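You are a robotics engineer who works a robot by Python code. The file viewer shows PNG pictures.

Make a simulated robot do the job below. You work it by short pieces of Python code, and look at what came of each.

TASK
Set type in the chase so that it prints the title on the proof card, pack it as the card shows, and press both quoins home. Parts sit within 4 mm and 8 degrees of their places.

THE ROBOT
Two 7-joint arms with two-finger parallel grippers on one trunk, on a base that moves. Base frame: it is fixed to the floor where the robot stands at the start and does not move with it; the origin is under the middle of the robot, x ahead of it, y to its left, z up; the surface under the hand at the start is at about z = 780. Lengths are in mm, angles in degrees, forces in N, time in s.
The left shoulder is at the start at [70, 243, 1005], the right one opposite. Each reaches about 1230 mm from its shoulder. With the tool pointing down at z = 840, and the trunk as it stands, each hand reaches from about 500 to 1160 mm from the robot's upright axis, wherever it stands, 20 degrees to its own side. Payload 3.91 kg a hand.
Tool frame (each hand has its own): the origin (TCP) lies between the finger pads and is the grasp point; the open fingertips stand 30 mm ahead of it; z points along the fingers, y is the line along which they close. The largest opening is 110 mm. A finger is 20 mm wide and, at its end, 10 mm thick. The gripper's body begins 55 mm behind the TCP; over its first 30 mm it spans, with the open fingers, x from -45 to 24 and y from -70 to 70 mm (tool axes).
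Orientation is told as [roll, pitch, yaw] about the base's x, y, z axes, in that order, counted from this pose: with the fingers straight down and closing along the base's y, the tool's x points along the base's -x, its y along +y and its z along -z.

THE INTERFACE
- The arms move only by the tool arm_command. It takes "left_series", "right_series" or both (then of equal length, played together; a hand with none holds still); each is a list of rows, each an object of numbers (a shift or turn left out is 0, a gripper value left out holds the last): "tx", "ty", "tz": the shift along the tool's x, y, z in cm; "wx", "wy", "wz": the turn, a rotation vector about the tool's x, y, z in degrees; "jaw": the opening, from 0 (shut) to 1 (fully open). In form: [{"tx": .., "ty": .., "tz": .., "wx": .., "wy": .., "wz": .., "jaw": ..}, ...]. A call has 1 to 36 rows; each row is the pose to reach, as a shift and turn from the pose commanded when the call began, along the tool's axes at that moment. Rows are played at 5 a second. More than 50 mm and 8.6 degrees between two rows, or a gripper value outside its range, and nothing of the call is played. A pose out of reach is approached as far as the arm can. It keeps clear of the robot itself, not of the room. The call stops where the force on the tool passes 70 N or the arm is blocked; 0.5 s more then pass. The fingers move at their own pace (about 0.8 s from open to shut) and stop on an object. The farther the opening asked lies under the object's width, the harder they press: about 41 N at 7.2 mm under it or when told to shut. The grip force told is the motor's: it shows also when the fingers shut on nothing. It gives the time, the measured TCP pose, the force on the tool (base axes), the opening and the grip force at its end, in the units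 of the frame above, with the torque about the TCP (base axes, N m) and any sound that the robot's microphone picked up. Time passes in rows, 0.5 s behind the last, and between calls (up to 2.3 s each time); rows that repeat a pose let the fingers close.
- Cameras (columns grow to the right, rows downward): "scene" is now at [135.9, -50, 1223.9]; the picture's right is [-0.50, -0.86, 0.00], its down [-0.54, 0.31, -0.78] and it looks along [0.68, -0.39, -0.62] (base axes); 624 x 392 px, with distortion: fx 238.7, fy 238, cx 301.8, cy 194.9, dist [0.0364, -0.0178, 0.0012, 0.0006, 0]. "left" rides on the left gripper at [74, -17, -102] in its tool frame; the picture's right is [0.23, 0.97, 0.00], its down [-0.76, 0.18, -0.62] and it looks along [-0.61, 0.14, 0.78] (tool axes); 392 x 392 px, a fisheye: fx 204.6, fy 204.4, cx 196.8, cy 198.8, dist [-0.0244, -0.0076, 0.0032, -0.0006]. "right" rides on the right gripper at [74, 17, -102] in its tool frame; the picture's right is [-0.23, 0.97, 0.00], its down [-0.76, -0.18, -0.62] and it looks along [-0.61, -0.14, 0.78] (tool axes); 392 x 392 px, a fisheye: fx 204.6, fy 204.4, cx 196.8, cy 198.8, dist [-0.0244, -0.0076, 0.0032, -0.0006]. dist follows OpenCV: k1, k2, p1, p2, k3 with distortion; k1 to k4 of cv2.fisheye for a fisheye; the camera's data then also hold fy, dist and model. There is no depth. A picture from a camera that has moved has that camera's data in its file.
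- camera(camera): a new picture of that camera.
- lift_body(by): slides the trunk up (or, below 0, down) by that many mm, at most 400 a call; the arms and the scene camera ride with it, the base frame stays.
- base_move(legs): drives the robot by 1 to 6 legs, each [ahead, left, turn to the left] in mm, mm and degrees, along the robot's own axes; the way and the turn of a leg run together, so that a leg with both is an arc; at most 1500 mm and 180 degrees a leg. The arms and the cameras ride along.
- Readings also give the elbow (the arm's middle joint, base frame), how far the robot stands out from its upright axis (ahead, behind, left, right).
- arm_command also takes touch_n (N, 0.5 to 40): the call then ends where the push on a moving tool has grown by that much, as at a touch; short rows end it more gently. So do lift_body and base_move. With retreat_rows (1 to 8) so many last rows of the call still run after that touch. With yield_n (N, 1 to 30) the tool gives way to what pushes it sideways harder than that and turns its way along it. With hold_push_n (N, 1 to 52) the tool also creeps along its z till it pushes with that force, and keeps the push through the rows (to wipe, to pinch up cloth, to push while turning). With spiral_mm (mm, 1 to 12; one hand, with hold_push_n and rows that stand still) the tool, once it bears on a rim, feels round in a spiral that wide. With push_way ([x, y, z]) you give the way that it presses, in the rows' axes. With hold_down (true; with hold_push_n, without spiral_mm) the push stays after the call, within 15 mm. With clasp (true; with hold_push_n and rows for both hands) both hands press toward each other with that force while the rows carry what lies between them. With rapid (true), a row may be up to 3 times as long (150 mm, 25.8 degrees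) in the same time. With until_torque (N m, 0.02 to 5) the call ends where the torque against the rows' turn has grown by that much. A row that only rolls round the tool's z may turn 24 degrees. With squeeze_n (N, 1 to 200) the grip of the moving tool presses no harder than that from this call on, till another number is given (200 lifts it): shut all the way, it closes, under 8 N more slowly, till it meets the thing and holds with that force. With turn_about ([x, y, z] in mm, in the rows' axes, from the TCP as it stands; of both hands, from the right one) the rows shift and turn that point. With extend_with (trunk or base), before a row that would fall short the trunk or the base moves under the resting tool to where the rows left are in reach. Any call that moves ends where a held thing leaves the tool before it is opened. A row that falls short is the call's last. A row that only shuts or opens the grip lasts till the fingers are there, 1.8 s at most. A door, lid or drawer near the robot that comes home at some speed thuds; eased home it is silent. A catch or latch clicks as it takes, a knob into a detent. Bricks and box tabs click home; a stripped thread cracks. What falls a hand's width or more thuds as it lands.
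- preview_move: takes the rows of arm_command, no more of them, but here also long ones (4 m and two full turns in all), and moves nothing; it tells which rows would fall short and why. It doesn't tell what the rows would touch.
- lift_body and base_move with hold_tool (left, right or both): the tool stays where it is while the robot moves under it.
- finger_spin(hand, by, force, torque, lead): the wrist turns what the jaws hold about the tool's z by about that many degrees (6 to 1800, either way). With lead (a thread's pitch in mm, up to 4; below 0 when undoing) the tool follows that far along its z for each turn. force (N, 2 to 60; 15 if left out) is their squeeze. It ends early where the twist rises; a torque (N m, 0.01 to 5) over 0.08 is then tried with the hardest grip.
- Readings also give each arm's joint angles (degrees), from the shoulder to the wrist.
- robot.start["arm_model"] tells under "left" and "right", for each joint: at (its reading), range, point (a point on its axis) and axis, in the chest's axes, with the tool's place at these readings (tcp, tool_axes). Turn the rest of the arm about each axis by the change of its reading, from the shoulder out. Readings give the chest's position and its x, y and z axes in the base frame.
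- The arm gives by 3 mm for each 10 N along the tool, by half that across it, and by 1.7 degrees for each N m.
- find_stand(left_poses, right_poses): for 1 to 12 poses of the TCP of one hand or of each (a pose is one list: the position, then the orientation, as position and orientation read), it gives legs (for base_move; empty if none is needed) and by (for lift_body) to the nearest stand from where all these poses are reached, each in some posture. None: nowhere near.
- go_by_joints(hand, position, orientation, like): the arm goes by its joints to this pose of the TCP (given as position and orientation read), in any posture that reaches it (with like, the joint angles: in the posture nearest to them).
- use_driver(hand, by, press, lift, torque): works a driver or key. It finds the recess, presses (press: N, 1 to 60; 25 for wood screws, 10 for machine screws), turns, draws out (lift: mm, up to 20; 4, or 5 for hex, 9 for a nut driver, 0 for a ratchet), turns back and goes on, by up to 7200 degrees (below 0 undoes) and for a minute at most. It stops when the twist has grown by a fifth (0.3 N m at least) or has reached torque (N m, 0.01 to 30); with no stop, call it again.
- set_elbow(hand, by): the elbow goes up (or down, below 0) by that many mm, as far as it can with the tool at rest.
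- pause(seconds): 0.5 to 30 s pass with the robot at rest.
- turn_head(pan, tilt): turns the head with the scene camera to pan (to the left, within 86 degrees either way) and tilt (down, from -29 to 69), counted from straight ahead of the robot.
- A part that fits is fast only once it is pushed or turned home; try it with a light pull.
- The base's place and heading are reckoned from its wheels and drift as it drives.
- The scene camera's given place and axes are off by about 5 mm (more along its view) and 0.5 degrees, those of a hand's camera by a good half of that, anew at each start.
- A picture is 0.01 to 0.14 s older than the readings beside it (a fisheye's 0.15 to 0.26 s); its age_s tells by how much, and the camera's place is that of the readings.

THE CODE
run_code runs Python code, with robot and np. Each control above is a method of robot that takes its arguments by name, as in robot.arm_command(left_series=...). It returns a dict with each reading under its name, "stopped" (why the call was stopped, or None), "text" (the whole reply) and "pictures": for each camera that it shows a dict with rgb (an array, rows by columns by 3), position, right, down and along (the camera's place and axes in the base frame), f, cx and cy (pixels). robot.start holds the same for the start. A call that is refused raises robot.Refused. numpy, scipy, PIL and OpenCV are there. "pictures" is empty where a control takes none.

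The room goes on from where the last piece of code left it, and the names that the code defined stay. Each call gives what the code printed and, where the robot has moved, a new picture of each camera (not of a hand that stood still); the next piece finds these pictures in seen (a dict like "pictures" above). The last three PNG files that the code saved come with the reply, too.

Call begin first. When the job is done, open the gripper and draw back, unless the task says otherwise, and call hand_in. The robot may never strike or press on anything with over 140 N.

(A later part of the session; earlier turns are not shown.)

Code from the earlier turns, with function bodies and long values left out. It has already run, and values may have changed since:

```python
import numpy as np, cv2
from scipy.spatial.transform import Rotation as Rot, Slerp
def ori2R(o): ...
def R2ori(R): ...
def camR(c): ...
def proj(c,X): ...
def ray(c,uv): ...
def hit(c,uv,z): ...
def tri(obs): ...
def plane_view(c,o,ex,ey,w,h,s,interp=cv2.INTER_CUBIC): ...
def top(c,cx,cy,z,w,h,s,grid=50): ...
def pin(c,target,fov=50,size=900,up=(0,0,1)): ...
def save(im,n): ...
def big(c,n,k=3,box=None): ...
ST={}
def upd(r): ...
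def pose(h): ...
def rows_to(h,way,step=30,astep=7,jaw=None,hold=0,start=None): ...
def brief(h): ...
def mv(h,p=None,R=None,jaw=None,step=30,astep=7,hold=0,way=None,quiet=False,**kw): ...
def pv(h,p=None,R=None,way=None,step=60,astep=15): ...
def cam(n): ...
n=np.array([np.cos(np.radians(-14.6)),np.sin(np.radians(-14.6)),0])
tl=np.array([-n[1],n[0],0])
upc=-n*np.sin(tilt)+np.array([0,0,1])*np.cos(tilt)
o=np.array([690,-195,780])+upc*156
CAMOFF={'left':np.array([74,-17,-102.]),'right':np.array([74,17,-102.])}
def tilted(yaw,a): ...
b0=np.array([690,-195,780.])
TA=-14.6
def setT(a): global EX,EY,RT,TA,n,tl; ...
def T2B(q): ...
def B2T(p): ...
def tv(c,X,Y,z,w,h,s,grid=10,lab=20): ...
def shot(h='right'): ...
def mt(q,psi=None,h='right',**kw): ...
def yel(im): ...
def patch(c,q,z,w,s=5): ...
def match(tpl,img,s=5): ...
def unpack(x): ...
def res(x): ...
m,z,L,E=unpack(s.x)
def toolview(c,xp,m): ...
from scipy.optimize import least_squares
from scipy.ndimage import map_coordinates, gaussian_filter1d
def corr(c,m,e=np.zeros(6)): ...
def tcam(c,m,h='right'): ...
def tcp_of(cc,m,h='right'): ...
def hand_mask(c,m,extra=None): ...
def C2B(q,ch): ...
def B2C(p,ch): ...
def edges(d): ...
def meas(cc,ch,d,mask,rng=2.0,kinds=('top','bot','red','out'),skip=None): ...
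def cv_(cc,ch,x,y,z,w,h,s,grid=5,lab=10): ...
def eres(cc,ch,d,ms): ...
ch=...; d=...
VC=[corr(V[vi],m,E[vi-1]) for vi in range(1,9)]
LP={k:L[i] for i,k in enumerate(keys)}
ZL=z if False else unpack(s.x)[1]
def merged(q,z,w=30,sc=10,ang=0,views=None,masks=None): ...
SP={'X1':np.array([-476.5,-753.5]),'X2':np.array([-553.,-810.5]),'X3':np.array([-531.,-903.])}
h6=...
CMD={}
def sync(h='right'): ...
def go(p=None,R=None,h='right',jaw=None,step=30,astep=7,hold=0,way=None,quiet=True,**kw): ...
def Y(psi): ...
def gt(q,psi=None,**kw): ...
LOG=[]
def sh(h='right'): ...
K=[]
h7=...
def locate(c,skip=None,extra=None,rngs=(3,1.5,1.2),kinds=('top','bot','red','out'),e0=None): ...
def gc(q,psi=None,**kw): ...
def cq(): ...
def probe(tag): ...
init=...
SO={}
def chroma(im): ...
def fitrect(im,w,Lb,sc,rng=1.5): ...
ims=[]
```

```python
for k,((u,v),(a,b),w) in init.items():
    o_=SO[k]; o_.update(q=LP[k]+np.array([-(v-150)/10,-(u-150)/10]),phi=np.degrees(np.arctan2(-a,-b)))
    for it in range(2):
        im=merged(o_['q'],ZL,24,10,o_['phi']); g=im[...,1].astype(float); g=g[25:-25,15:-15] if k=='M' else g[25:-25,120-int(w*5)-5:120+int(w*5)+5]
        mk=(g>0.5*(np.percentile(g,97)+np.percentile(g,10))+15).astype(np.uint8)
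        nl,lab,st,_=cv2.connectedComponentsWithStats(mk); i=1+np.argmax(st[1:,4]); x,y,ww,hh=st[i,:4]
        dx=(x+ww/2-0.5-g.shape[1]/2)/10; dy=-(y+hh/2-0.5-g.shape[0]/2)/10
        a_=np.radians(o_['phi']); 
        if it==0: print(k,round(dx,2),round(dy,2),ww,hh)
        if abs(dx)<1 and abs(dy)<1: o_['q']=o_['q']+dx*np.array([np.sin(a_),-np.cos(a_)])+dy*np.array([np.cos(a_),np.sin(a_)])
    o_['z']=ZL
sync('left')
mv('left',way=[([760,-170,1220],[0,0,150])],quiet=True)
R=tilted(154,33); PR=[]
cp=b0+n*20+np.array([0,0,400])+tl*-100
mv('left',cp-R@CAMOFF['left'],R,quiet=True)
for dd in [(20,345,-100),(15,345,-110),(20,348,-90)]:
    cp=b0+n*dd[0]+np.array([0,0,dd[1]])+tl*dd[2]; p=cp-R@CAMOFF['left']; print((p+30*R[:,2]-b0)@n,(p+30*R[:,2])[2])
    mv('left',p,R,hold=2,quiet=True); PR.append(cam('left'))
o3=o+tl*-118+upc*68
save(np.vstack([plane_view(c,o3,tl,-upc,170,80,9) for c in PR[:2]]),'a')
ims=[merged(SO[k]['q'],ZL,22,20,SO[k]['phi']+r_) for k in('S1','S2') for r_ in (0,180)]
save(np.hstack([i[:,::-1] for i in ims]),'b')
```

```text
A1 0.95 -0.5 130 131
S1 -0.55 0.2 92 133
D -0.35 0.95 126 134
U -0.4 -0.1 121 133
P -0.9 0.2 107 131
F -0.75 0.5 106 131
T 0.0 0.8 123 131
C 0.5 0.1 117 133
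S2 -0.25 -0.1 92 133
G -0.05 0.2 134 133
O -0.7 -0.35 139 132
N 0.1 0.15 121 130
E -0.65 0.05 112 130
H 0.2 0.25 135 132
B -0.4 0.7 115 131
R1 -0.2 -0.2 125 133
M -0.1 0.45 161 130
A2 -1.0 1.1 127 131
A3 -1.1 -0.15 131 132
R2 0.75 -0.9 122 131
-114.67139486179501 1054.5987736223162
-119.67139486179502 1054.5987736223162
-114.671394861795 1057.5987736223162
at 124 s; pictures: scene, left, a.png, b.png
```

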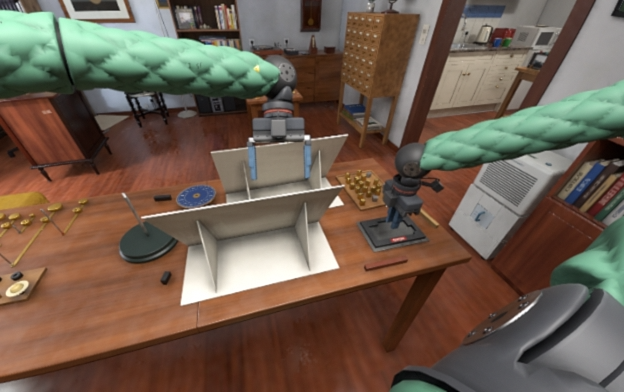

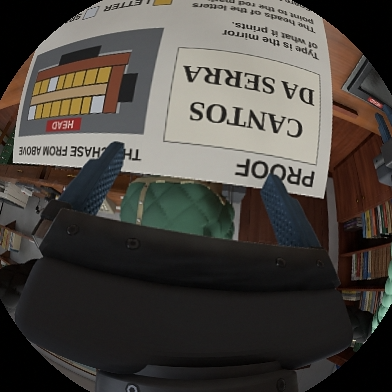

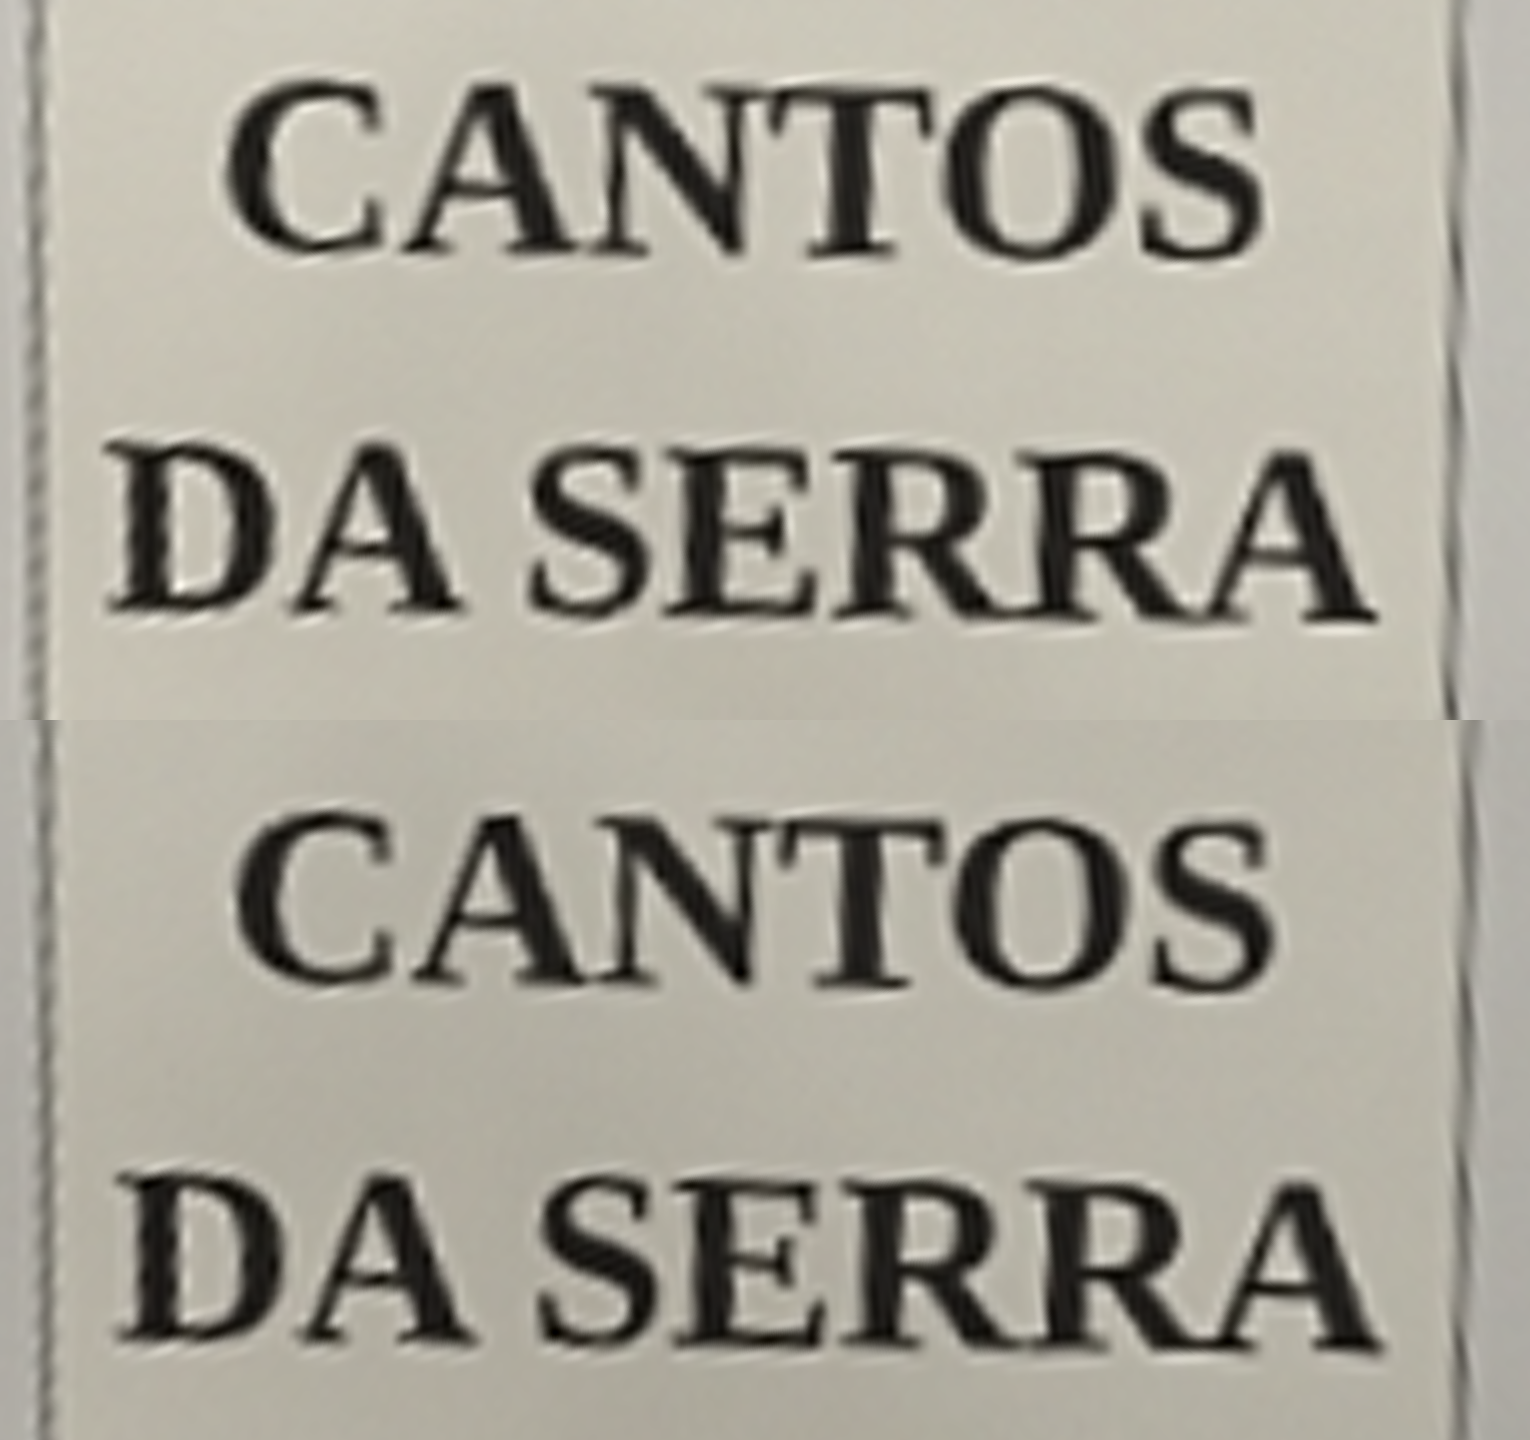

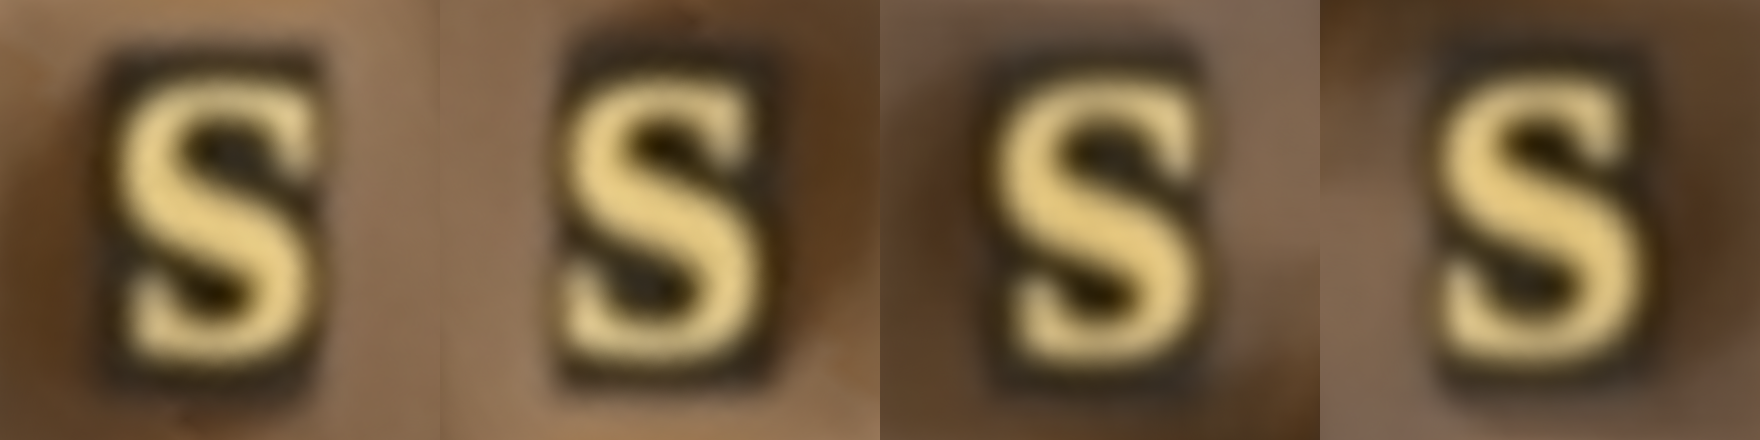

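```python
mv('left',way=[([720,-200,1200],[0,0,150]),([760,-20,1260],[0,0,0])],quiet=True)
for k,(dx,dy) in {'A2':(-1.0,1.1),'A3':(-1.1,-0.15)}.items():
    a_=np.radians(SO[k]['phi']); SO[k]['q']=SO[k]['q']+dx*np.array([np.sin(a_),-np.cos(a_)])+dy*np.array([np.cos(a_),np.sin(a_)])
SO['S1']['phi']-=180; SO['S2']['phi']+=180
WID={'A':15,'R':15,'N':15,'O':15.2,'D':14.8,'T':14.2,'C':13.2,'E':13,'S':11.2,'X':15.1,'U':15,'P':13,'F':12.7,'G':15.5,'H':16.5,'B':13.7,'M':19.5}
for k in SO: SO[k]['w']=WID[k[0]]
def rect(c,ang,x0,x1,y0,y1):
    a=np.radians(ang); ey=np.array([np.cos(a),np.sin(a)]); ex=np.array([-np.sin(a),np.cos(a)])  # tool y along ang, tool x = ang+90
    return np.array([c+x*ex+y*ey for x,y in[(x0,y0),(x1,y0),(x1,y1),(x0,y1)]])
def pdist(A,B):
    def sd(p,a,b): t=np.clip((p-a)@(b-a)/((b-a)@(b-a)),0,1); return np.linalg.norm(p-a-t*(b-a))
    sep=-1e9
    for P_,Q_ in((A,B),(B,A)):
        for i in range(4):
            e=P_[(i+1)%4]-P_[i]; nn=np.array([e[1],-e[0]])/np.linalg.norm(e); nn*=np.sign(nn@(P_[i]-P_.mean(0))); sep=max(sep,((Q_-P_[i])@nn).min())
    if sep<0: return sep
    return min(min(sd(p,Q_[i],Q_[(i+1)%4]) for p in P_ for i in range(4)) for P_,Q_ in((A,B),(B,A)))
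INTRAY=set(SO)
def clear(k,psi,off,opn=24,tray=None):
    o_=SO[k]; out=[]
    for s_ in(1,-1):
        F=rect(o_['q'],psi,off-10,off+10,s_*opn/2,s_*(opn/2+10))
        out.append(min((round(pdist(F,rect(SO[j]['q'],SO[j]['phi'],-SO[j]['w']/2,SO[j]['w']/2,-9,9)),1),j) for j in (tray or INTRAY) if j!=k))
    return min(out)
for k in ['X1','X2','X3','C','A1','A2','A3','N','T','O','S1','S2','D','E','R1','R2']:
    o_=SO[k]; off=10.5-o_['w']/2
    print(k,o_['q'],round(o_['phi'],1),'off',clear(k,o_['phi'],off),'centre',clear(k,o_['phi'],0),'flip',clear(k,o_['phi']+180,off))
save(np.hstack([tv(c,-470,-845,786,260,260,3.5,grid=10) for c in (VC[0],VC[2])]),'a')
```

```text
X1 [-474.39 -753.28] -21.2 off (np.float64(7.3), 'F') centre (np.float64(4.5), 'F') flip (np.float64(1.7), 'F')
X2 [-554.16 -813.35] -76.4 off (np.float64(-3.3), 'U') centre (np.float64(-0.3), 'U') flip (np.float64(2.6), 'U')
X3 [-529.93 -909.01] 24.2 off (np.float64(5.6), 'R1') centre (np.float64(5.6), 'R1') flip (np.float64(5.6), 'R1')
C [-522.79 -814.97] 111.1 off (np.float64(0.2), 'N') centre (np.float64(2.6), 'U') flip (np.float64(2.6), 'U')
A1 [-553.76 -746.55] -115.1 off (np.float64(5.8), 'U') centre (np.float64(8.1), 'U') flip (np.float64(10.7), 'U')
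A2 [-423.47 -887.56] -74.9 off (np.float64(8.7), 'R2') centre (np.float64(6.0), 'R2') flip (np.float64(3.4), 'R2')
A3 [-494.07 -930.58] -156.4 off (np.float64(19.6), 'X3') centre (np.float64(16.6), 'X3') flip (np.float64(13.6), 'X3')
N [-532.34 -849.97] -144.3 off (np.float64(2.6), 'E') centre (np.float64(5.0), 'C') flip (np.float64(2.1), 'C')
T [-425.96 -780.2 ] 11.4 off (np.float64(4.7), 'F') centre (np.float64(4.8), 'F') flip (np.float64(5.5), 'F')
O [-431.99 -819.03] -98.8 off (np.float64(-3.1), 'B') centre (np.float64(-2.9), 'B') flip (np.float64(-2.6), 'B')
S1 [-517.14 -751.52] -158.1 off (np.float64(3.3), 'U') centre (np.float64(5.5), 'A1') flip (np.float64(1.9), 'A1')
S2 [-491.99 -805.1 ] 165.5 off (np.float64(-1.7), 'G') centre (np.float64(-1.7), 'G') flip (np.float64(-4.2), 'P')
D [-416.29 -742.78] -4.9 off (np.float64(24.4), 'T') centre (np.float64(21.4), 'T') flip (np.float64(18.5), 'T')
E [-494.67 -851.1 ] -39.3 off (np.float64(-0.5), 'H') centre (np.float64(2.2), 'H') flip (np.float64(1.7), 'N')
R1 [-495.72 -891.22] -174.5 off (np.float64(4.5), 'X3') centre (np.float64(5.4), 'M') flip (np.float64(5.4), 'M')
R2 [-434.95 -923.31] 131.3 off (np.float64(12.3), 'M') centre (np.float64(11.5), 'A2') flip (np.float64(8.5), 'A2')
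at 130 s; pictures: scene, left, a.png
```

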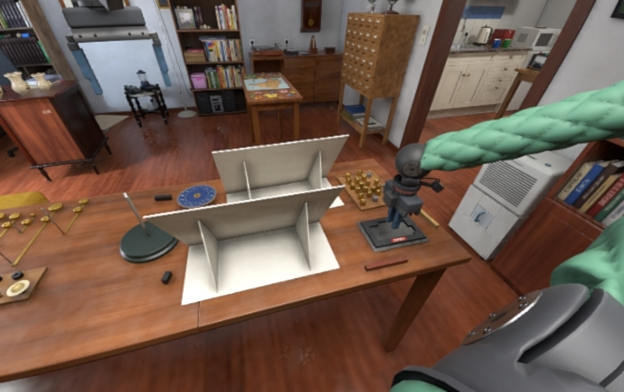

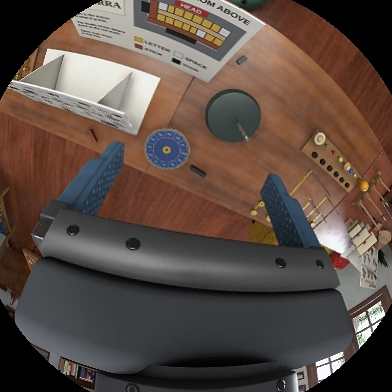

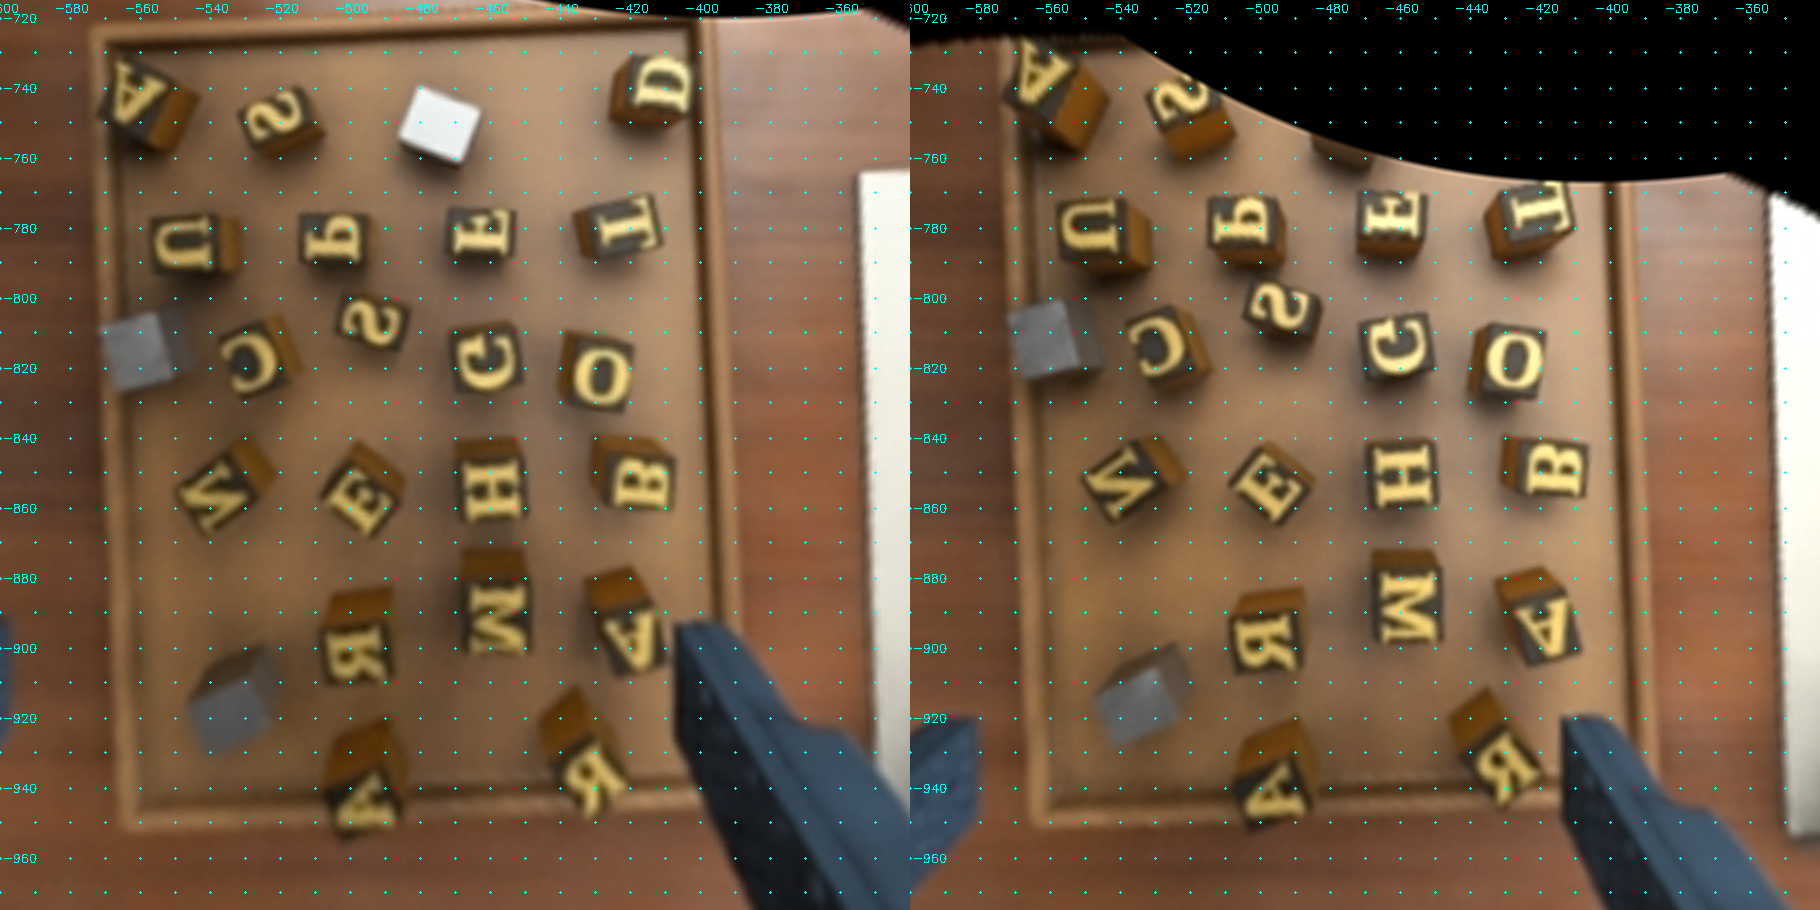

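```python
def tpatch(k):
    im=merged(SO[k]['q'],ZL,17,5,90); return yel(im)
TP2={k:tpatch(k) for k in SO if k[0]!='X'}
h8=r'''
def locate_tray(c,excl=()):
    k_=hand_mask(c,m); e=np.zeros(6)
    for it in range(2):
        cc=corr(c,m,e); Xs=[];uv=[]
        for k in INTRAY:
            if k not in TP2 or k in excl: continue
            q=SO[k]['q']; u=proj(cc,T2B([[q[0]+a,q[1]+b,ZL] for a in(-8,0,8) for b in(-8,0,8)]))
            if u.min()<2 or u.max()>389 or k_[u[:,1].round().astype(int),u[:,0].round().astype(int)].any(): continue
            dd,sc=match(TP2[k],yel(patch(cc,q,ZL,27 if it==0 else 21)))
            if sc>0.75: Xs.append(T2B([*q,ZL])); uv.append(proj(cc,T2B([*(q+dd),ZL])))
        Xs=np.array(Xs).reshape(-1,3);uv=np.array(uv).reshape(-1,2)
        f=lambda x: np.r_[((proj(corr(c,m,x),Xs)-uv)/0.25).ravel(),x[:3]/1.2,x[3:]/np.array([.12,.12,.25])]
        s_=least_squares(f,e,loss='soft_l1'); e=s_.x
    cc=corr(c,m,e); p_,R_=tcp_of(cc,m); nn=len(Xs)
    cc['q']=B2T(p_); cc['pB']=p_; cc['RB']=R_; cc['e']=e; cc['n']=nn; cc['med']=float(np.median(abs(s_.fun[:2*nn]))*0.25) if nn else 9
    o_=R2ori(R_); cc['psi']=(o_[2]-TA+180)%360-180; cc['rp']=o_[:2]
    return cc
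PLACED={}   # name: (x,y,wx,wy,ztop)
def placed_mask(cc):
    M=np.zeros((392,392),np.uint8)
    for k,(x,y,wx,wy,zt) in PLACED.items():
        P_=C2B([(x+a*(wx/2+1.5),y+b*(wy/2+1.5),z) for a in np.linspace(-1,1,7) for b in(-1,0,1) for z in(d[13],zt)],ch); u=proj(cc,P_); u=u[u[:,0]>-5e3]
        if len(u)>2: cv2.fillConvexPoly(M,cv2.convexHull(u.round().astype(np.int32)),1)
    return M
def meas(cc,ch,d,mask,rng=2.0,kinds=('top','bot','red','out'),skip=None):
    rgb=cc['rgb'].astype(float); g=rgb.mean(2); red=rgb[...,0]
    cp=B2C(cc['position'],ch); out=[]; ts=np.arange(-rng-1,rng+1.01,0.125)
    for ei,(a,v,lo,hi,z,kind,s) in enumerate(edges(d)):
        if kind not in kinds: continue
        wallw=(cp[a]-v)*s*(d[12]-d[13])/(cp[2]-d[13]); sg=-1 if kind in('top','red') else 1
        if kind=='bot' and wallw<2.0: continue
        if kind in('top','out'):
            if wallw>=2: sg=-1
            elif -5.5<wallw<-1: sg=1
            else: continue
        mg=2 if kind!='bot' else 7
        for t in np.arange(lo+mg,hi-mg+0.1,3 if kind!='out' else 5):
            q=np.zeros((len(ts),3)); q[:,a]=v+ts*s; q[:,1-a]=t; q[:,2]=z
            uv=proj(cc,C2B(q,ch))
            if uv.min()<2 or uv.max()>389 or mask[uv[:,1].round().astype(int),uv[:,0].round().astype(int)].any(): continue
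            pr=map_coordinates(red if kind=='red' else g,[uv[:,1],uv[:,0]],order=1)
            gr=gaussian_filter1d(pr,3,order=1,mode='nearest')*sg
            i=8+np.argmax(gr[8:-8])
            if i<=8 or i>=len(ts)-9 or gr[i]<0.8: continue
            f=i+0.5*(gr[i-1]-gr[i+1])/(gr[i-1]-2*gr[i]+gr[i+1])
            out.append((ei,np.array([np.interp(f,np.arange(len(ts)),uv[:,k]) for k in(0,1)])))
    return (np.array([o[0] for o in out],int),np.array([o[1] for o in out]).reshape(-1,2))
def locate(c,extra=None,rngs=(3,1.5,1.2),kinds=('top','bot','red','out'),e0=None):
    k=hand_mask(c,m,extra)|placed_mask(corr(c,m)); e=np.zeros(6) if e0 is None else e0.copy()
    for rng in rngs:
        ms=meas(corr(c,m,e),ch,d,k,rng,kinds)
        f=lambda x: np.r_[eres(corr(c,m,x),ch,d,ms)/0.4,x[:3]/1.2,x[3:]/np.array([.12,.12,.25])]
        s_=least_squares(f,e,loss='soft_l1'); e=s_.x
    cc=corr(c,m,e); p_,R_=tcp_of(cc,m); nn=len(ms[0])
    cc['q']=B2C(p_,ch); cc['pB']=p_; cc['RB']=R_; cc['e']=e; cc['n']=nn; cc['med']=float(np.median(abs(s_.fun[:nn]))*0.4) if nn else 9
    cc['sd']=np.sqrt(np.diag(np.linalg.inv(s_.jac.T@s_.jac)))[:3]
    o_=R2ori(R_); cc['psi']=(o_[2]-TA-ch[2]+180)%360-180; cc['rp']=o_[:2]; cc['ms']=ms
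    return cc
def wrap(a): return (a+180)%360-180
CUR={'psi':90.}
def turn_to(pB,psi,**kw):
    """go to a base point with table yaw psi (unwrapped, -140..200), turning the right way round"""
    p0=CMD['right'][0]; a0=CUR['psi']; nseg=int(max(1,np.ceil(abs(psi-a0)/90)))
    way=[(p0+(pB-p0)*i/nseg,Y(a0+(psi-a0)*i/nseg)) for i in range(1,nseg+1)]
    kw.setdefault('astep',15); r=go(way=way,**kw); CUR['psi']=psi; return r
def shift(dB,**kw): return go(CMD['right'][0]+np.asarray(dB,float),None,**kw)
def settle(t=0.8): return upd(robot.pause(seconds=t))
def tooldirs(psi):
    a=np.radians(psi); return np.array([-np.sin(a),np.cos(a)]),np.array([np.cos(a),np.sin(a)])
def draw_fingers(im,X,Y_,s,q,psi,opn):
    H,W_=im.shape[:2]
    for s_ in(1,-1):
        F=rect(np.array(q[:2]),psi,-10,10,s_*opn/2,s_*(opn/2+10)); pts=np.c_[W_/2+(F[:,0]-X)*s,H/2-(F[:,1]-Y_)*s]
        cv2.polylines(im,[pts.round().astype(np.int32)],True,(0,255,0),1)
    return im
def hover(k,psi,off,opn=24,dy=0,z=843):
    ex,ey=tooldirs(psi); tq=SO[k]['q']+off*ex+dy*ey
    if CMD['right'][0][2]<868: shift([0,0,872-CMD['right'][0][2]])
    turn_to(T2B([*tq,870]),psi,jaw=opn,astep=8,step=35)
    cc=locate_tray(sh())
    for it in range(4):
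        err=np.r_[tq,z]-cc['q']
        if it and np.hypot(*err[:2])<0.6: break
        shift(T2B(err*[1,1,1 if it==0 else 0]),step=10,hold=2); cc=locate_tray(sh())
    print(k,'hover err',np.r_[tq,z]-cc['q'],'psi',round(cc['psi'],1),'n',cc['n'],round(cc['med'],2),'e',cc['e'][:3],'w',ST['right_grip_width'])
    im=tv(cc,*SO[k]['q'],SO[k]['z'],90,90,7,grid=0); draw_fingers(im,*SO[k]['q'],7,cc['q'],cc['psi'],opn)
    cc['tq']=tq; return cc,im
'''
open('h8.py','w').write(h8); exec(h8)
for c in LOG[-6:]:
    cc=locate(c); print(cc['q']-B2C(c['cmd'][0],ch),cc['n'],cc['med'],cc['sd'])
cc,im=hover('X1',SO['X1']['phi'],3); save(im,'a')
```

```text
[-0.68 -1.54 -1.85] 140 0.10215009645092726 [0.16 0.14 0.2 ]
[ 0.39 -2.14 -1.68] 137 0.08937442967170715 [0.17 0.14 0.21]
[ 0.45 -0.76 -2.14] 138 0.09752116593199935 [0.16 0.14 0.2 ]
[ 0.42 -0.94 -2.67] 154 0.09546492029525103 [0.18 0.19 0.22]
[ 0.4  -1.07 -0.15] 137 0.1214692119792759 [0.17 0.18 0.18]
[ 0.52 -1.31  2.16] 133 0.09899740434591833 [0.15 0.16 0.17]
X1 hover err [-0.28  0.88  0.08] psi -21.4 n 4 0.01 e [-1.45  2.13 -0.16] w 23.7
at 137 s; pictures: scene, right, a.png
```

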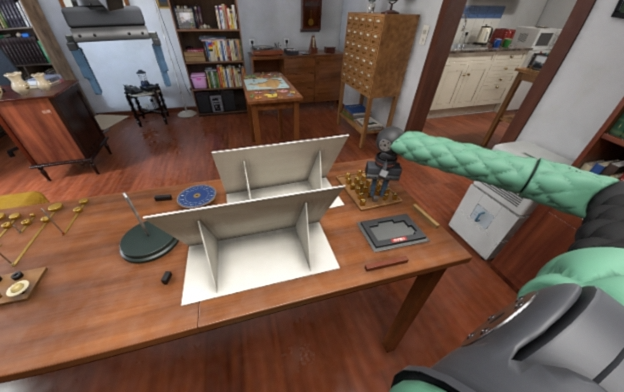

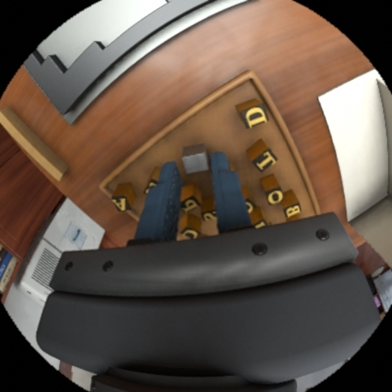

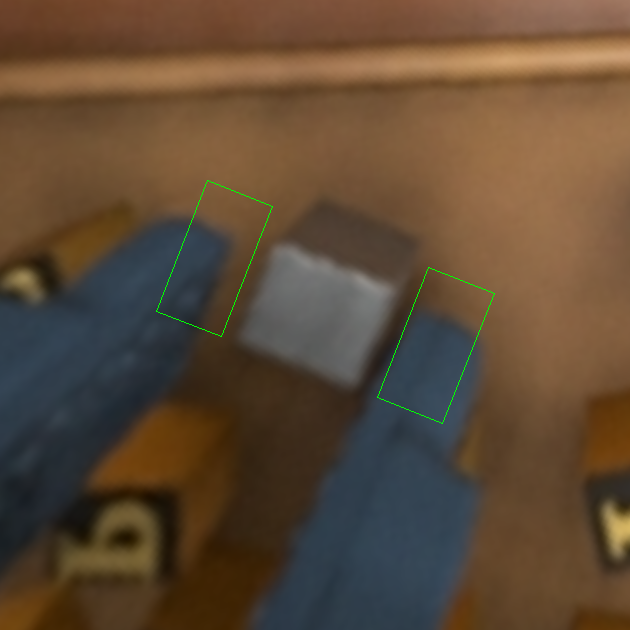

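```python
h9=r'''
HELD={}
def grab(k,cc,depth,sq=25,lift=40):
    zt=(SO[k]['z'] if k[0]=='X' else ZL)-depth+30
    err=np.r_[cc['tq'],zt+0.0]-cc['q']; err[:2]*=0.5
    r=shift(T2B(err),step=4,hold=1,touch_n=4)
    if r['stopped']: print('BLOCKED on the way down'); shift([0,0,20]); return None
    c1=locate_tray(sh(),excl=(k,))
    if abs(c1['q'][2]-zt)>1.2:
        shift([0,0,zt-c1['q'][2]],hold=2,touch_n=4); c1=locate_tray(sh(),excl=(k,))
    r=go(jaw=0,hold=5,squeeze_n=sq); c2=locate_tray(sh(),excl=(k,))
    ex,ey=tooldirs(c2['psi']); rel=SO[k]['q']-c2['q'][:2]
    HELD.clear(); HELD.update(k=k,x=float(rel@ex),top=float(c2['q'][2]-(SO[k]['z'] if k[0]=='X' else ZL)),H=20 if k[0]=='X' else 24,w=SO[k]['w'])
    print('grab',k,'x %.2f y %.2f top %.2f'%(HELD['x'],rel@ey,HELD['top']),'n',c2['n'],'w',ST['right_grip_width'],'gf',ST['right_finger_force'],'F',ST['right_force'])
    INTRAY.discard(k)
    shift([0,0,14],step=4); shift([0,0,lift-14],step=14,hold=1); c3=sh()
    print('  lifted w',ST['right_grip_width'],'gf',ST['right_finger_force'],'F',ST['right_force'])
    return c2,c3
def heldview(c,s=10):
    t=tcam(c,m); im=plane_view(t,[0,0,HELD['top']],[-1,0,0],[0,-1,0],50,44,s).copy()
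    for a in(-1,1):
        for b in(-1,1): cv2.drawMarker(im,(int(round(25*s-(HELD['x']+a*HELD['w']/2)*s)),int(22*s+b*9*s)),(0,255,0),cv2.MARKER_CROSS,12,1)
    return im
'''
open('h9.py','w').write(h9); exec(h9)
g=grab('X1',cc,8)
if g: save(np.hstack([heldview(g[0]),heldview(g[1])]),'a')
```

```text
grab X1 x -2.96 y -0.58 top 19.67 n 3 w 17.2 gf 21.6 F [-0.3, -0.2, 0.7]
  lifted w 17.2 gf 21.7 F [0.0, 1.1, -0.2]
at 143 s; pictures: scene, right, a.png
```

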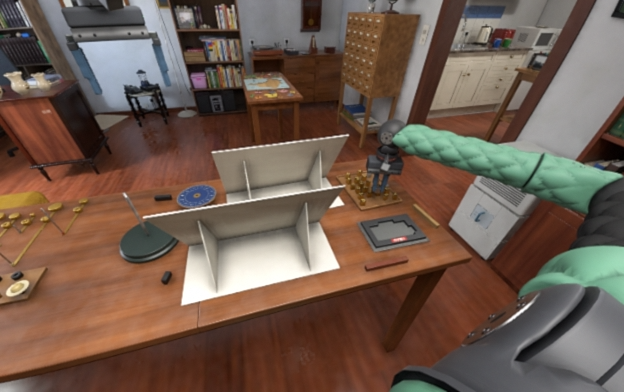

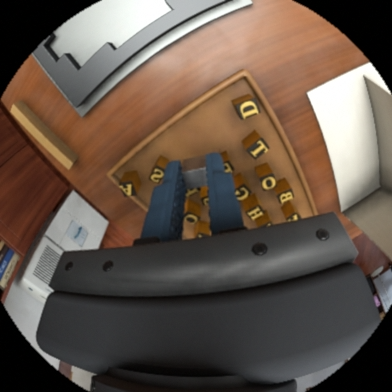

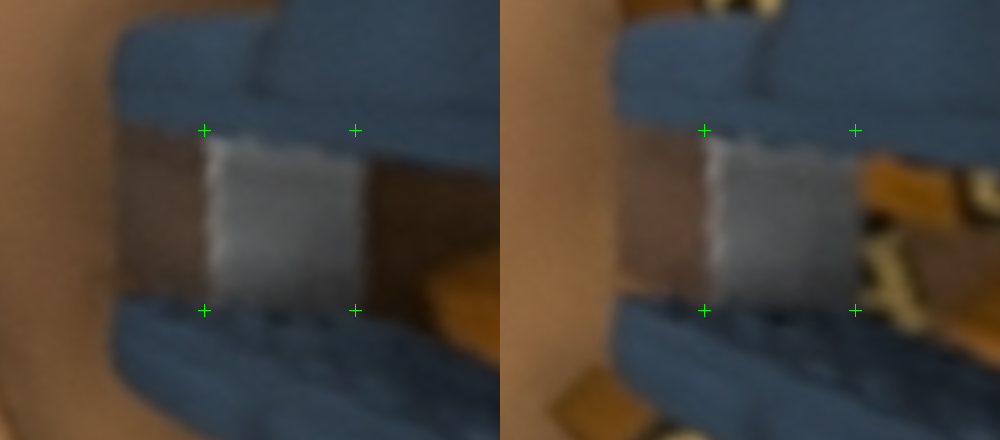

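```python
h10=r'''
def hbox():
    x,w,t,H=HELD['x'],HELD['w'],HELD['top'],HELD['H']; L_=HELD.get('L',18)
    return [((x-w/2-1,x+w/2+1),(-L_/2-1,L_/2+1),(t-1,t+H+1))]
def look(tag=None):
    cc=locate(sh(),extra=hbox() if HELD else None)
    if HELD:
        ex,ey=tooldirs(cc['psi']); cc['pc']=np.r_[cc['q'][:2]+HELD['x']*ex,cc['q'][2]-HELD['top']-HELD['H']]
    if tag: print(' ',tag,'tcp',cc['q'],'piece',cc.get('pc'),'psi %.1f'%cc['psi'],'n',cc['n'],'med %.2f'%cc['med'],'sd',cc['sd'],'e',cc['e'][:3],'F',FC())
    assert cc['n']>25 and cc['med']<0.35 and np.linalg.norm(cc['e'][:2])<4.5,'chase not found where expected'
    return cc
def CD(v): return C2B(v,ch)-C2B([0,0,0],ch)
def FC(): return (B2C(np.array(ST['right_force'],float),ch)-B2C(np.zeros(3),ch))
def over(xy,psi,zb=813.5):
    ex,ey=tooldirs(psi); tq=np.array(xy,float)-HELD['x']*ex
    turn_to(C2B([*tq,max(868,zb+HELD['top']+HELD['H']+8)],ch),psi+ch[2],astep=8,step=35)
    cc=look()
    shift(CD(np.r_[xy,zb]-cc['pc']),step=6,hold=2); cc=look()
    if np.hypot(*(xy-cc['pc'][:2]))>0.9:
        shift(CD(np.r_[xy-cc['pc'][:2],0]),hold=2); cc=look()
    print('  over',cc['pc'],'psi %.1f'%cc['psi'],'e',cc['e'][:3])
    return cc
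def chview(cc,x=-66,y=-30,z=808,w=170,h=90,s=7,grid=10):
    return cv_(cc,ch,x,y,z,w,h,s,grid=grid,lab=10)
'''
open('h10.py','w').write(h10); exec(h10)
HELD['x']=-3.3
xy=np.array([-7.55-2.5,-9-2.5]); cc=over(xy,90)
r=shift(CD(np.r_[xy,792]-cc['pc']),step=3,hold=2,touch_n=3); cc=look('down'); settle(); cc=look('settled')
save(chview(cc,-30,-20,797,100,70,9),'a')
```

```text
over [-10.83 -12.5  813.12] psi 89.7 e [ 0.23 -1.44 -0.45]
  down tcp [-13.38 -11.17 831.64] piece [-10.08 -11.19 791.98] psi 89.7 n 133 med 0.08 sd [0.16 0.13 0.23] e [ 0.34 -0.47 -0.87] F [-0.94  1.08 -0.1 ]
  settled tcp [-13.31 -11.23 831.84] piece [-10.01 -11.25 792.18] psi 89.6 n 133 med 0.09 sd [0.16 0.13 0.23] e [ 0.3  -0.42 -0.78] F [ 0.1   0.03 -0.9 ]
at 152 s; pictures: scene, right, a.png
```

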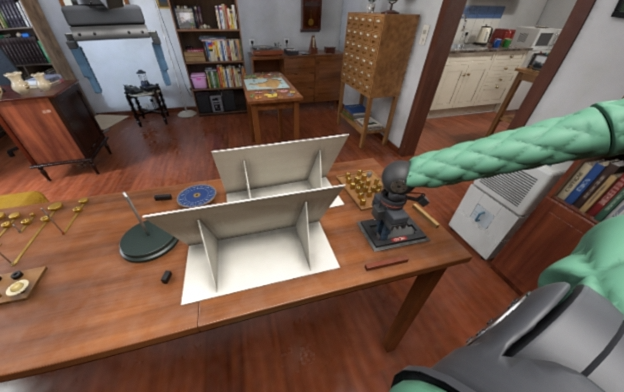

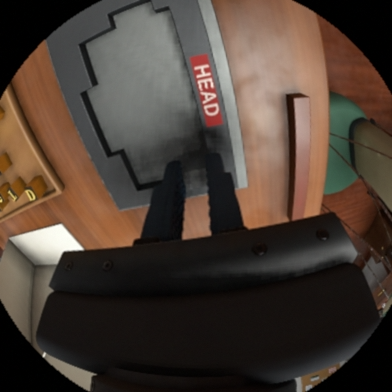

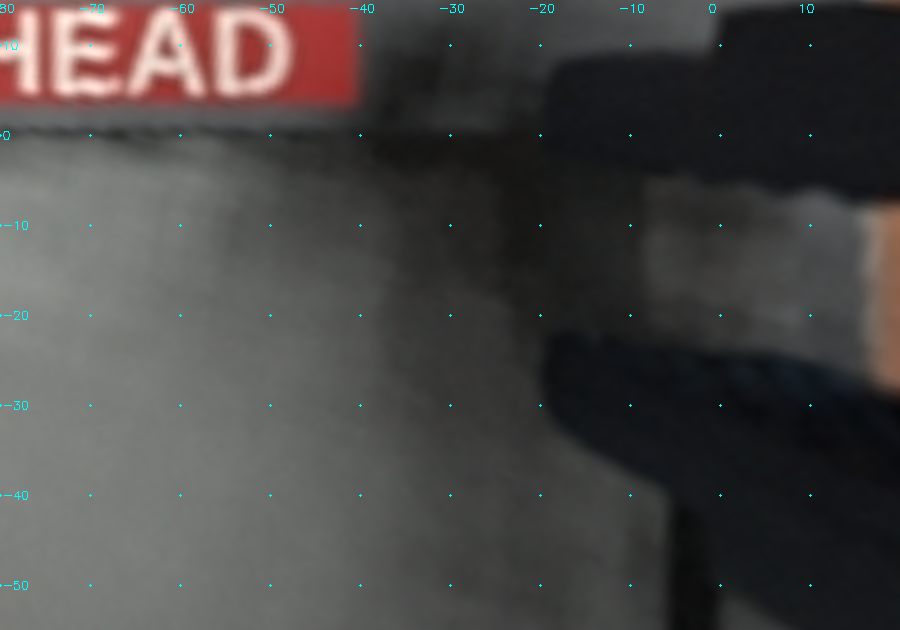

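```python
r=shift(CD([0,0,-2.5]),step=1,hold=2,touch_n=3); cc=look('down')
r=shift(CD([0,3.2,0]),step=0.4,hold=1,touch_n=2); cc=look('head')
r=shift(CD([3.5,0,0]),step=0.4,hold=1,touch_n=2); cc=look('side')
settle(); cc=look('settled')
```

```text
down tcp [-12.79  -9.39 828.02] piece [ -9.49  -9.41 788.36] psi 89.6 n 135 med 0.08 sd [0.15 0.14 0.23] e [ 0.56 -0.51 -0.21] F [ 0.47 -0.18 -0.3 ]
t=155.1 right p=[455.1, -524.8, 830.1] o=[-0.1, 0.0, 73.6] F=[-0.5, 0.5, 0.3] M=[0.0, -0.04, 0.02] w=17.2 gf=22.0 el=[95.5, -769.0, 1287.6] j=[2.7, 105.9, -30.2, 132.7, 82.9, -59.0, -33.5] stop=stopped in row 9 (right hand): the force on the tool changed by as much as was asked; the commanded pose now lies on the row's line, as far along as the tool got
   >> right joints allow a turn about the tool's z of: [200.0, -140.0] | stopped in row 9 (right hand): the force on the tool changed by as much as was asked; the commanded pose now lies on the row's line, as far along as the tool got
  head tcp [-13.96  -9.1  829.09] piece [-10.66  -9.12 789.42] psi 89.6 n 134 med 0.10 sd [0.15 0.13 0.23] e [ 0.79  0.35 -0.79] F [0.34 0.62 0.3 ]
t=156.6 right p=[455.7, -523.4, 829.7] o=[-0.2, 0.0, 73.6] F=[1.7, -1.3, -1.1] M=[-0.02, -0.05, 0.02] w=17.2 gf=21.5 el=[94.4, -766.3, 1283.7] j=[2.6, 105.7, -30.0, 132.8, 82.5, -59.1, -33.1] stop=stopped in row 5 (right hand): the force on the tool changed by as much as was asked; the commanded pose now lies on the row's line, as far along as the tool got
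   >> right joints allow a turn about the tool's z of: [200.0, -140.0] | stopped in row 5 (right hand): the force on the tool changed by as much as was asked; the commanded pose now lies on the row's line, as far along as the tool got
  side tcp [-12.31  -9.02 828.57] piece [ -9.01  -9.04 788.91] psi 89.7 n 134 med 0.09 sd [0.16 0.13 0.23] e [-0.02 -0.31 -0.65] F [-0.78 -1.99 -1.1 ]
  settled tcp [-12.28  -9.01 828.58] piece [ -8.98  -9.03 788.91] psi 89.7 n 134 med 0.09 sd [0.16 0.13 0.22] e [-0.03 -0.29 -0.66] F [-0.07 -1.58 -0.7 ]
at 157 s; pictures: scene, right
```

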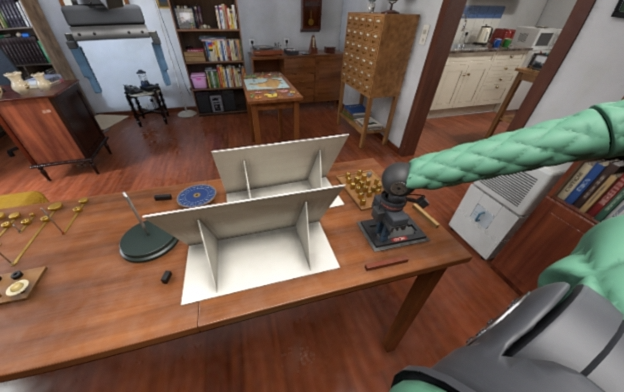

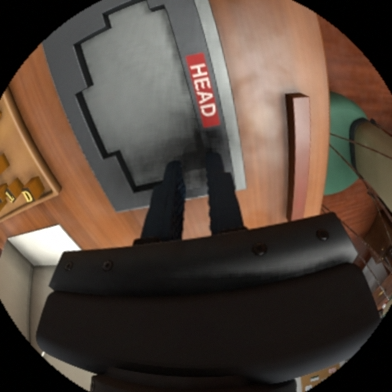

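```python
for it in range(3):
    err=np.array([-7.5,-9.0,788.6])-cc['pc']
    if abs(err[0])<0.3: break
    r=shift(CD(err*[1,1,0.5]),step=0.5,hold=2,touch_n=5); cc=look('side')
go(jaw=23,hold=4); cc=look('open'); print(ST['right_grip_width'])
HELD.clear(); PLACED['X1']=(-7.55,-9,15.1,18,807)
shift([0,0,14],step=4); 
gc([-30,-30,860],90,jaw=70,hold=2); cc=look('up')
save(np.hstack([chview(cc,-20,-15,807,70,50,10,5),chview(cc,-20,-15,787.5,70,50,10,5)]),'a')
```

```text
side tcp [-10.56  -9.01 828.54] piece [ -7.26  -9.03 788.87] psi 89.7 n 133 med 0.09 sd [0.16 0.14 0.23] e [ 0.67 -0.79  0.33] F [-0.77 -2.4  -0.4 ]
  open tcp [-10.36  -8.35 828.64] piece [ -7.06  -8.37 788.97] psi 89.7 n 130 med 0.08 sd [0.16 0.13 0.24] e [ 0.72 -0.83  0.21] F [-0.26 -0.18 -0.2 ]
22.7
  up tcp [-27.97 -29.28 859.94] piece None psi 90.0 n 213 med 0.11 sd [0.17 0.22 0.16] e [ 1.   -0.3   0.39] F [ 0.52 -0.37  0.1 ]
at 163 s; pictures: scene, right, a.png
```

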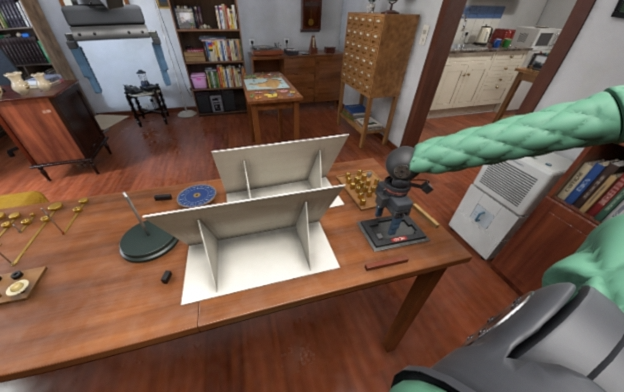

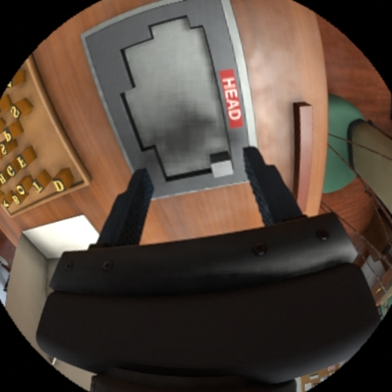

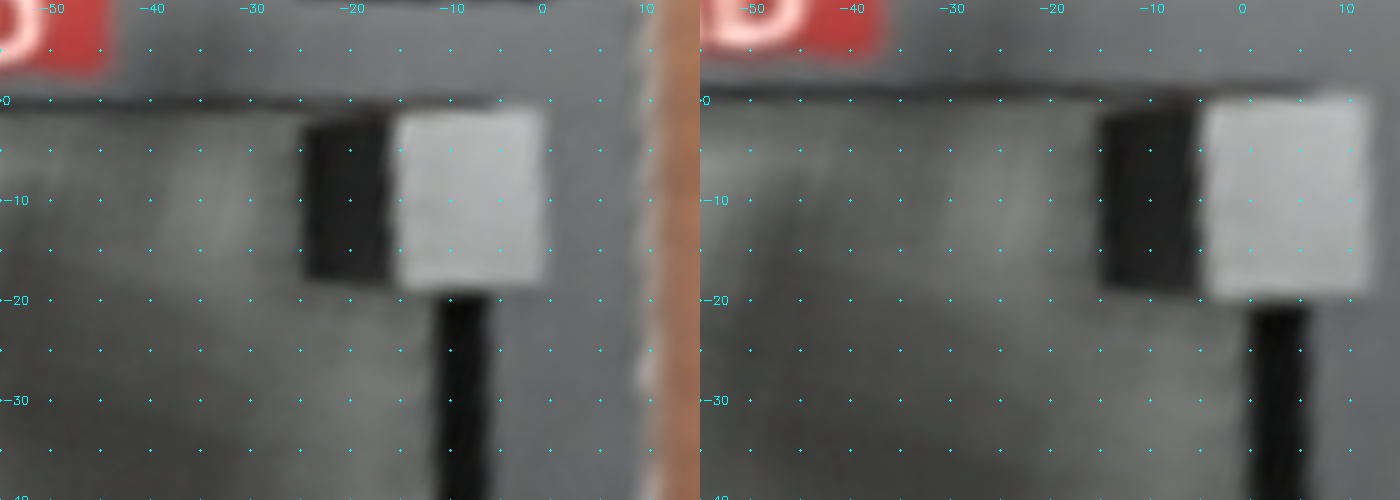

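```python
h11=r'''
ROW={1:dict(ideal=0.,act=0.,y=-9.),2:dict(ideal=0.,act=0.,y=-39.)}
def servo(tgt,tol=(0.35,0.5,0.9),n_=4,cc=None,tn=5,gain=(1,1,0.6),fmax=4):
    cc=cc or look()
    for it in range(n_):
        err=np.asarray(tgt)-cc['pc']; F=FC()
        for a in range(3):
            if F[a]*np.sign(err[a])<-2.0 and abs(err[a])<1.5: err[a]=0
        if all(abs(err)<tol): break
        err=np.where(abs(err)<np.array(tol)*0.6,0,err)
        rows=rows_to('right',[(CMD['right'][0]+CD(err*gain),None)],0.6,7,None,2,start=CMD['right'])
        r=shift(CD(err*gain),step=0.6,hold=2,touch_n=tn); cc=look()
        if r['stopped']: print('  (touch)',cc['pc'],FC())
    return cc
def place(k,row,psi=90,gap=3.0,ygap=2.8,tipmin=799.0,ywall=None):
    Rw=ROW[row]; w=HELD['w']; sgn=1 if psi==90 else -1
    fin=(10+sgn*HELD['x'])            # finger edge toward the neighbour, from the piece centre
    oh=max(0,fin-w/2) if Rw['ideal']<0 else 0
    yt=Rw['y'] if ywall is None else ywall-9
    xa=Rw['act']-gap-w/2-oh
    zb=max(788.8,tipmin-(HELD['top']+HELD['H']-30))
    cc=over(np.array([xa,yt-ygap]),psi)
    r=shift(CD(np.r_[xa,yt-ygap,zb+3.5]-cc['pc']),step=3,hold=2,touch_n=3.5); cc=look('down')
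    if r['stopped']: print('BLOCKED'); return None
    xg=Rw['ideal']-w/2-oh-0.1
    cc=servo([min(xg,cc['pc'][0]+1.5),yt-0.8,zb+0.5],tol=(1.5,0.8,1.2),n_=2,cc=cc)
    cc=servo([xg,yt-0.15,zb],cc=cc); print('  set',cc['pc'],'goal',round(xg,2),'oh %.1f'%oh,'F',FC(),'w',ST['right_grip_width'])
    go(jaw=23,hold=4); x=cc['pc'][0]
    PLACED[k]=(x,cc['pc'][1],w,18,d[13]+HELD['H']); HELD.clear()
    Rw['ideal']-=w; Rw['act']=x-w/2
    r=shift([0,0,16],step=4); return cc
def inspect(x=-30,y=-25,z=858,psi=90,jaw=80):
    shift([0,0,max(0,852-CMD['right'][0][2])],step=10)
    turn_to(C2B([x,y,z],ch),psi+ch[2],jaw=jaw,hold=2,astep=8); return look()
'''
open('h11.py','w').write(h11); exec(h11)
ROW[1].update(ideal=-15.1,act=-15.1)
for off in (-1,0,1,2,3): print(off,clear('C',SO['C']['phi'],off,23))
cc,im=hover('C',SO['C']['phi'],0.3,opn=23); save(im,'a')
```

```text
-1 (np.float64(3.1), 'U')
0 (np.float64(3.1), 'U')
1 (np.float64(3.1), 'N')
2 (np.float64(2.2), 'N')
3 (np.float64(1.2), 'N')
C hover err [ 0.42 -0.05  0.74] psi 111.3 n 5 0.04 e [-0.23 -1.09 -1.83] w 22.5
at 167 s; pictures: scene, right, a.png
```

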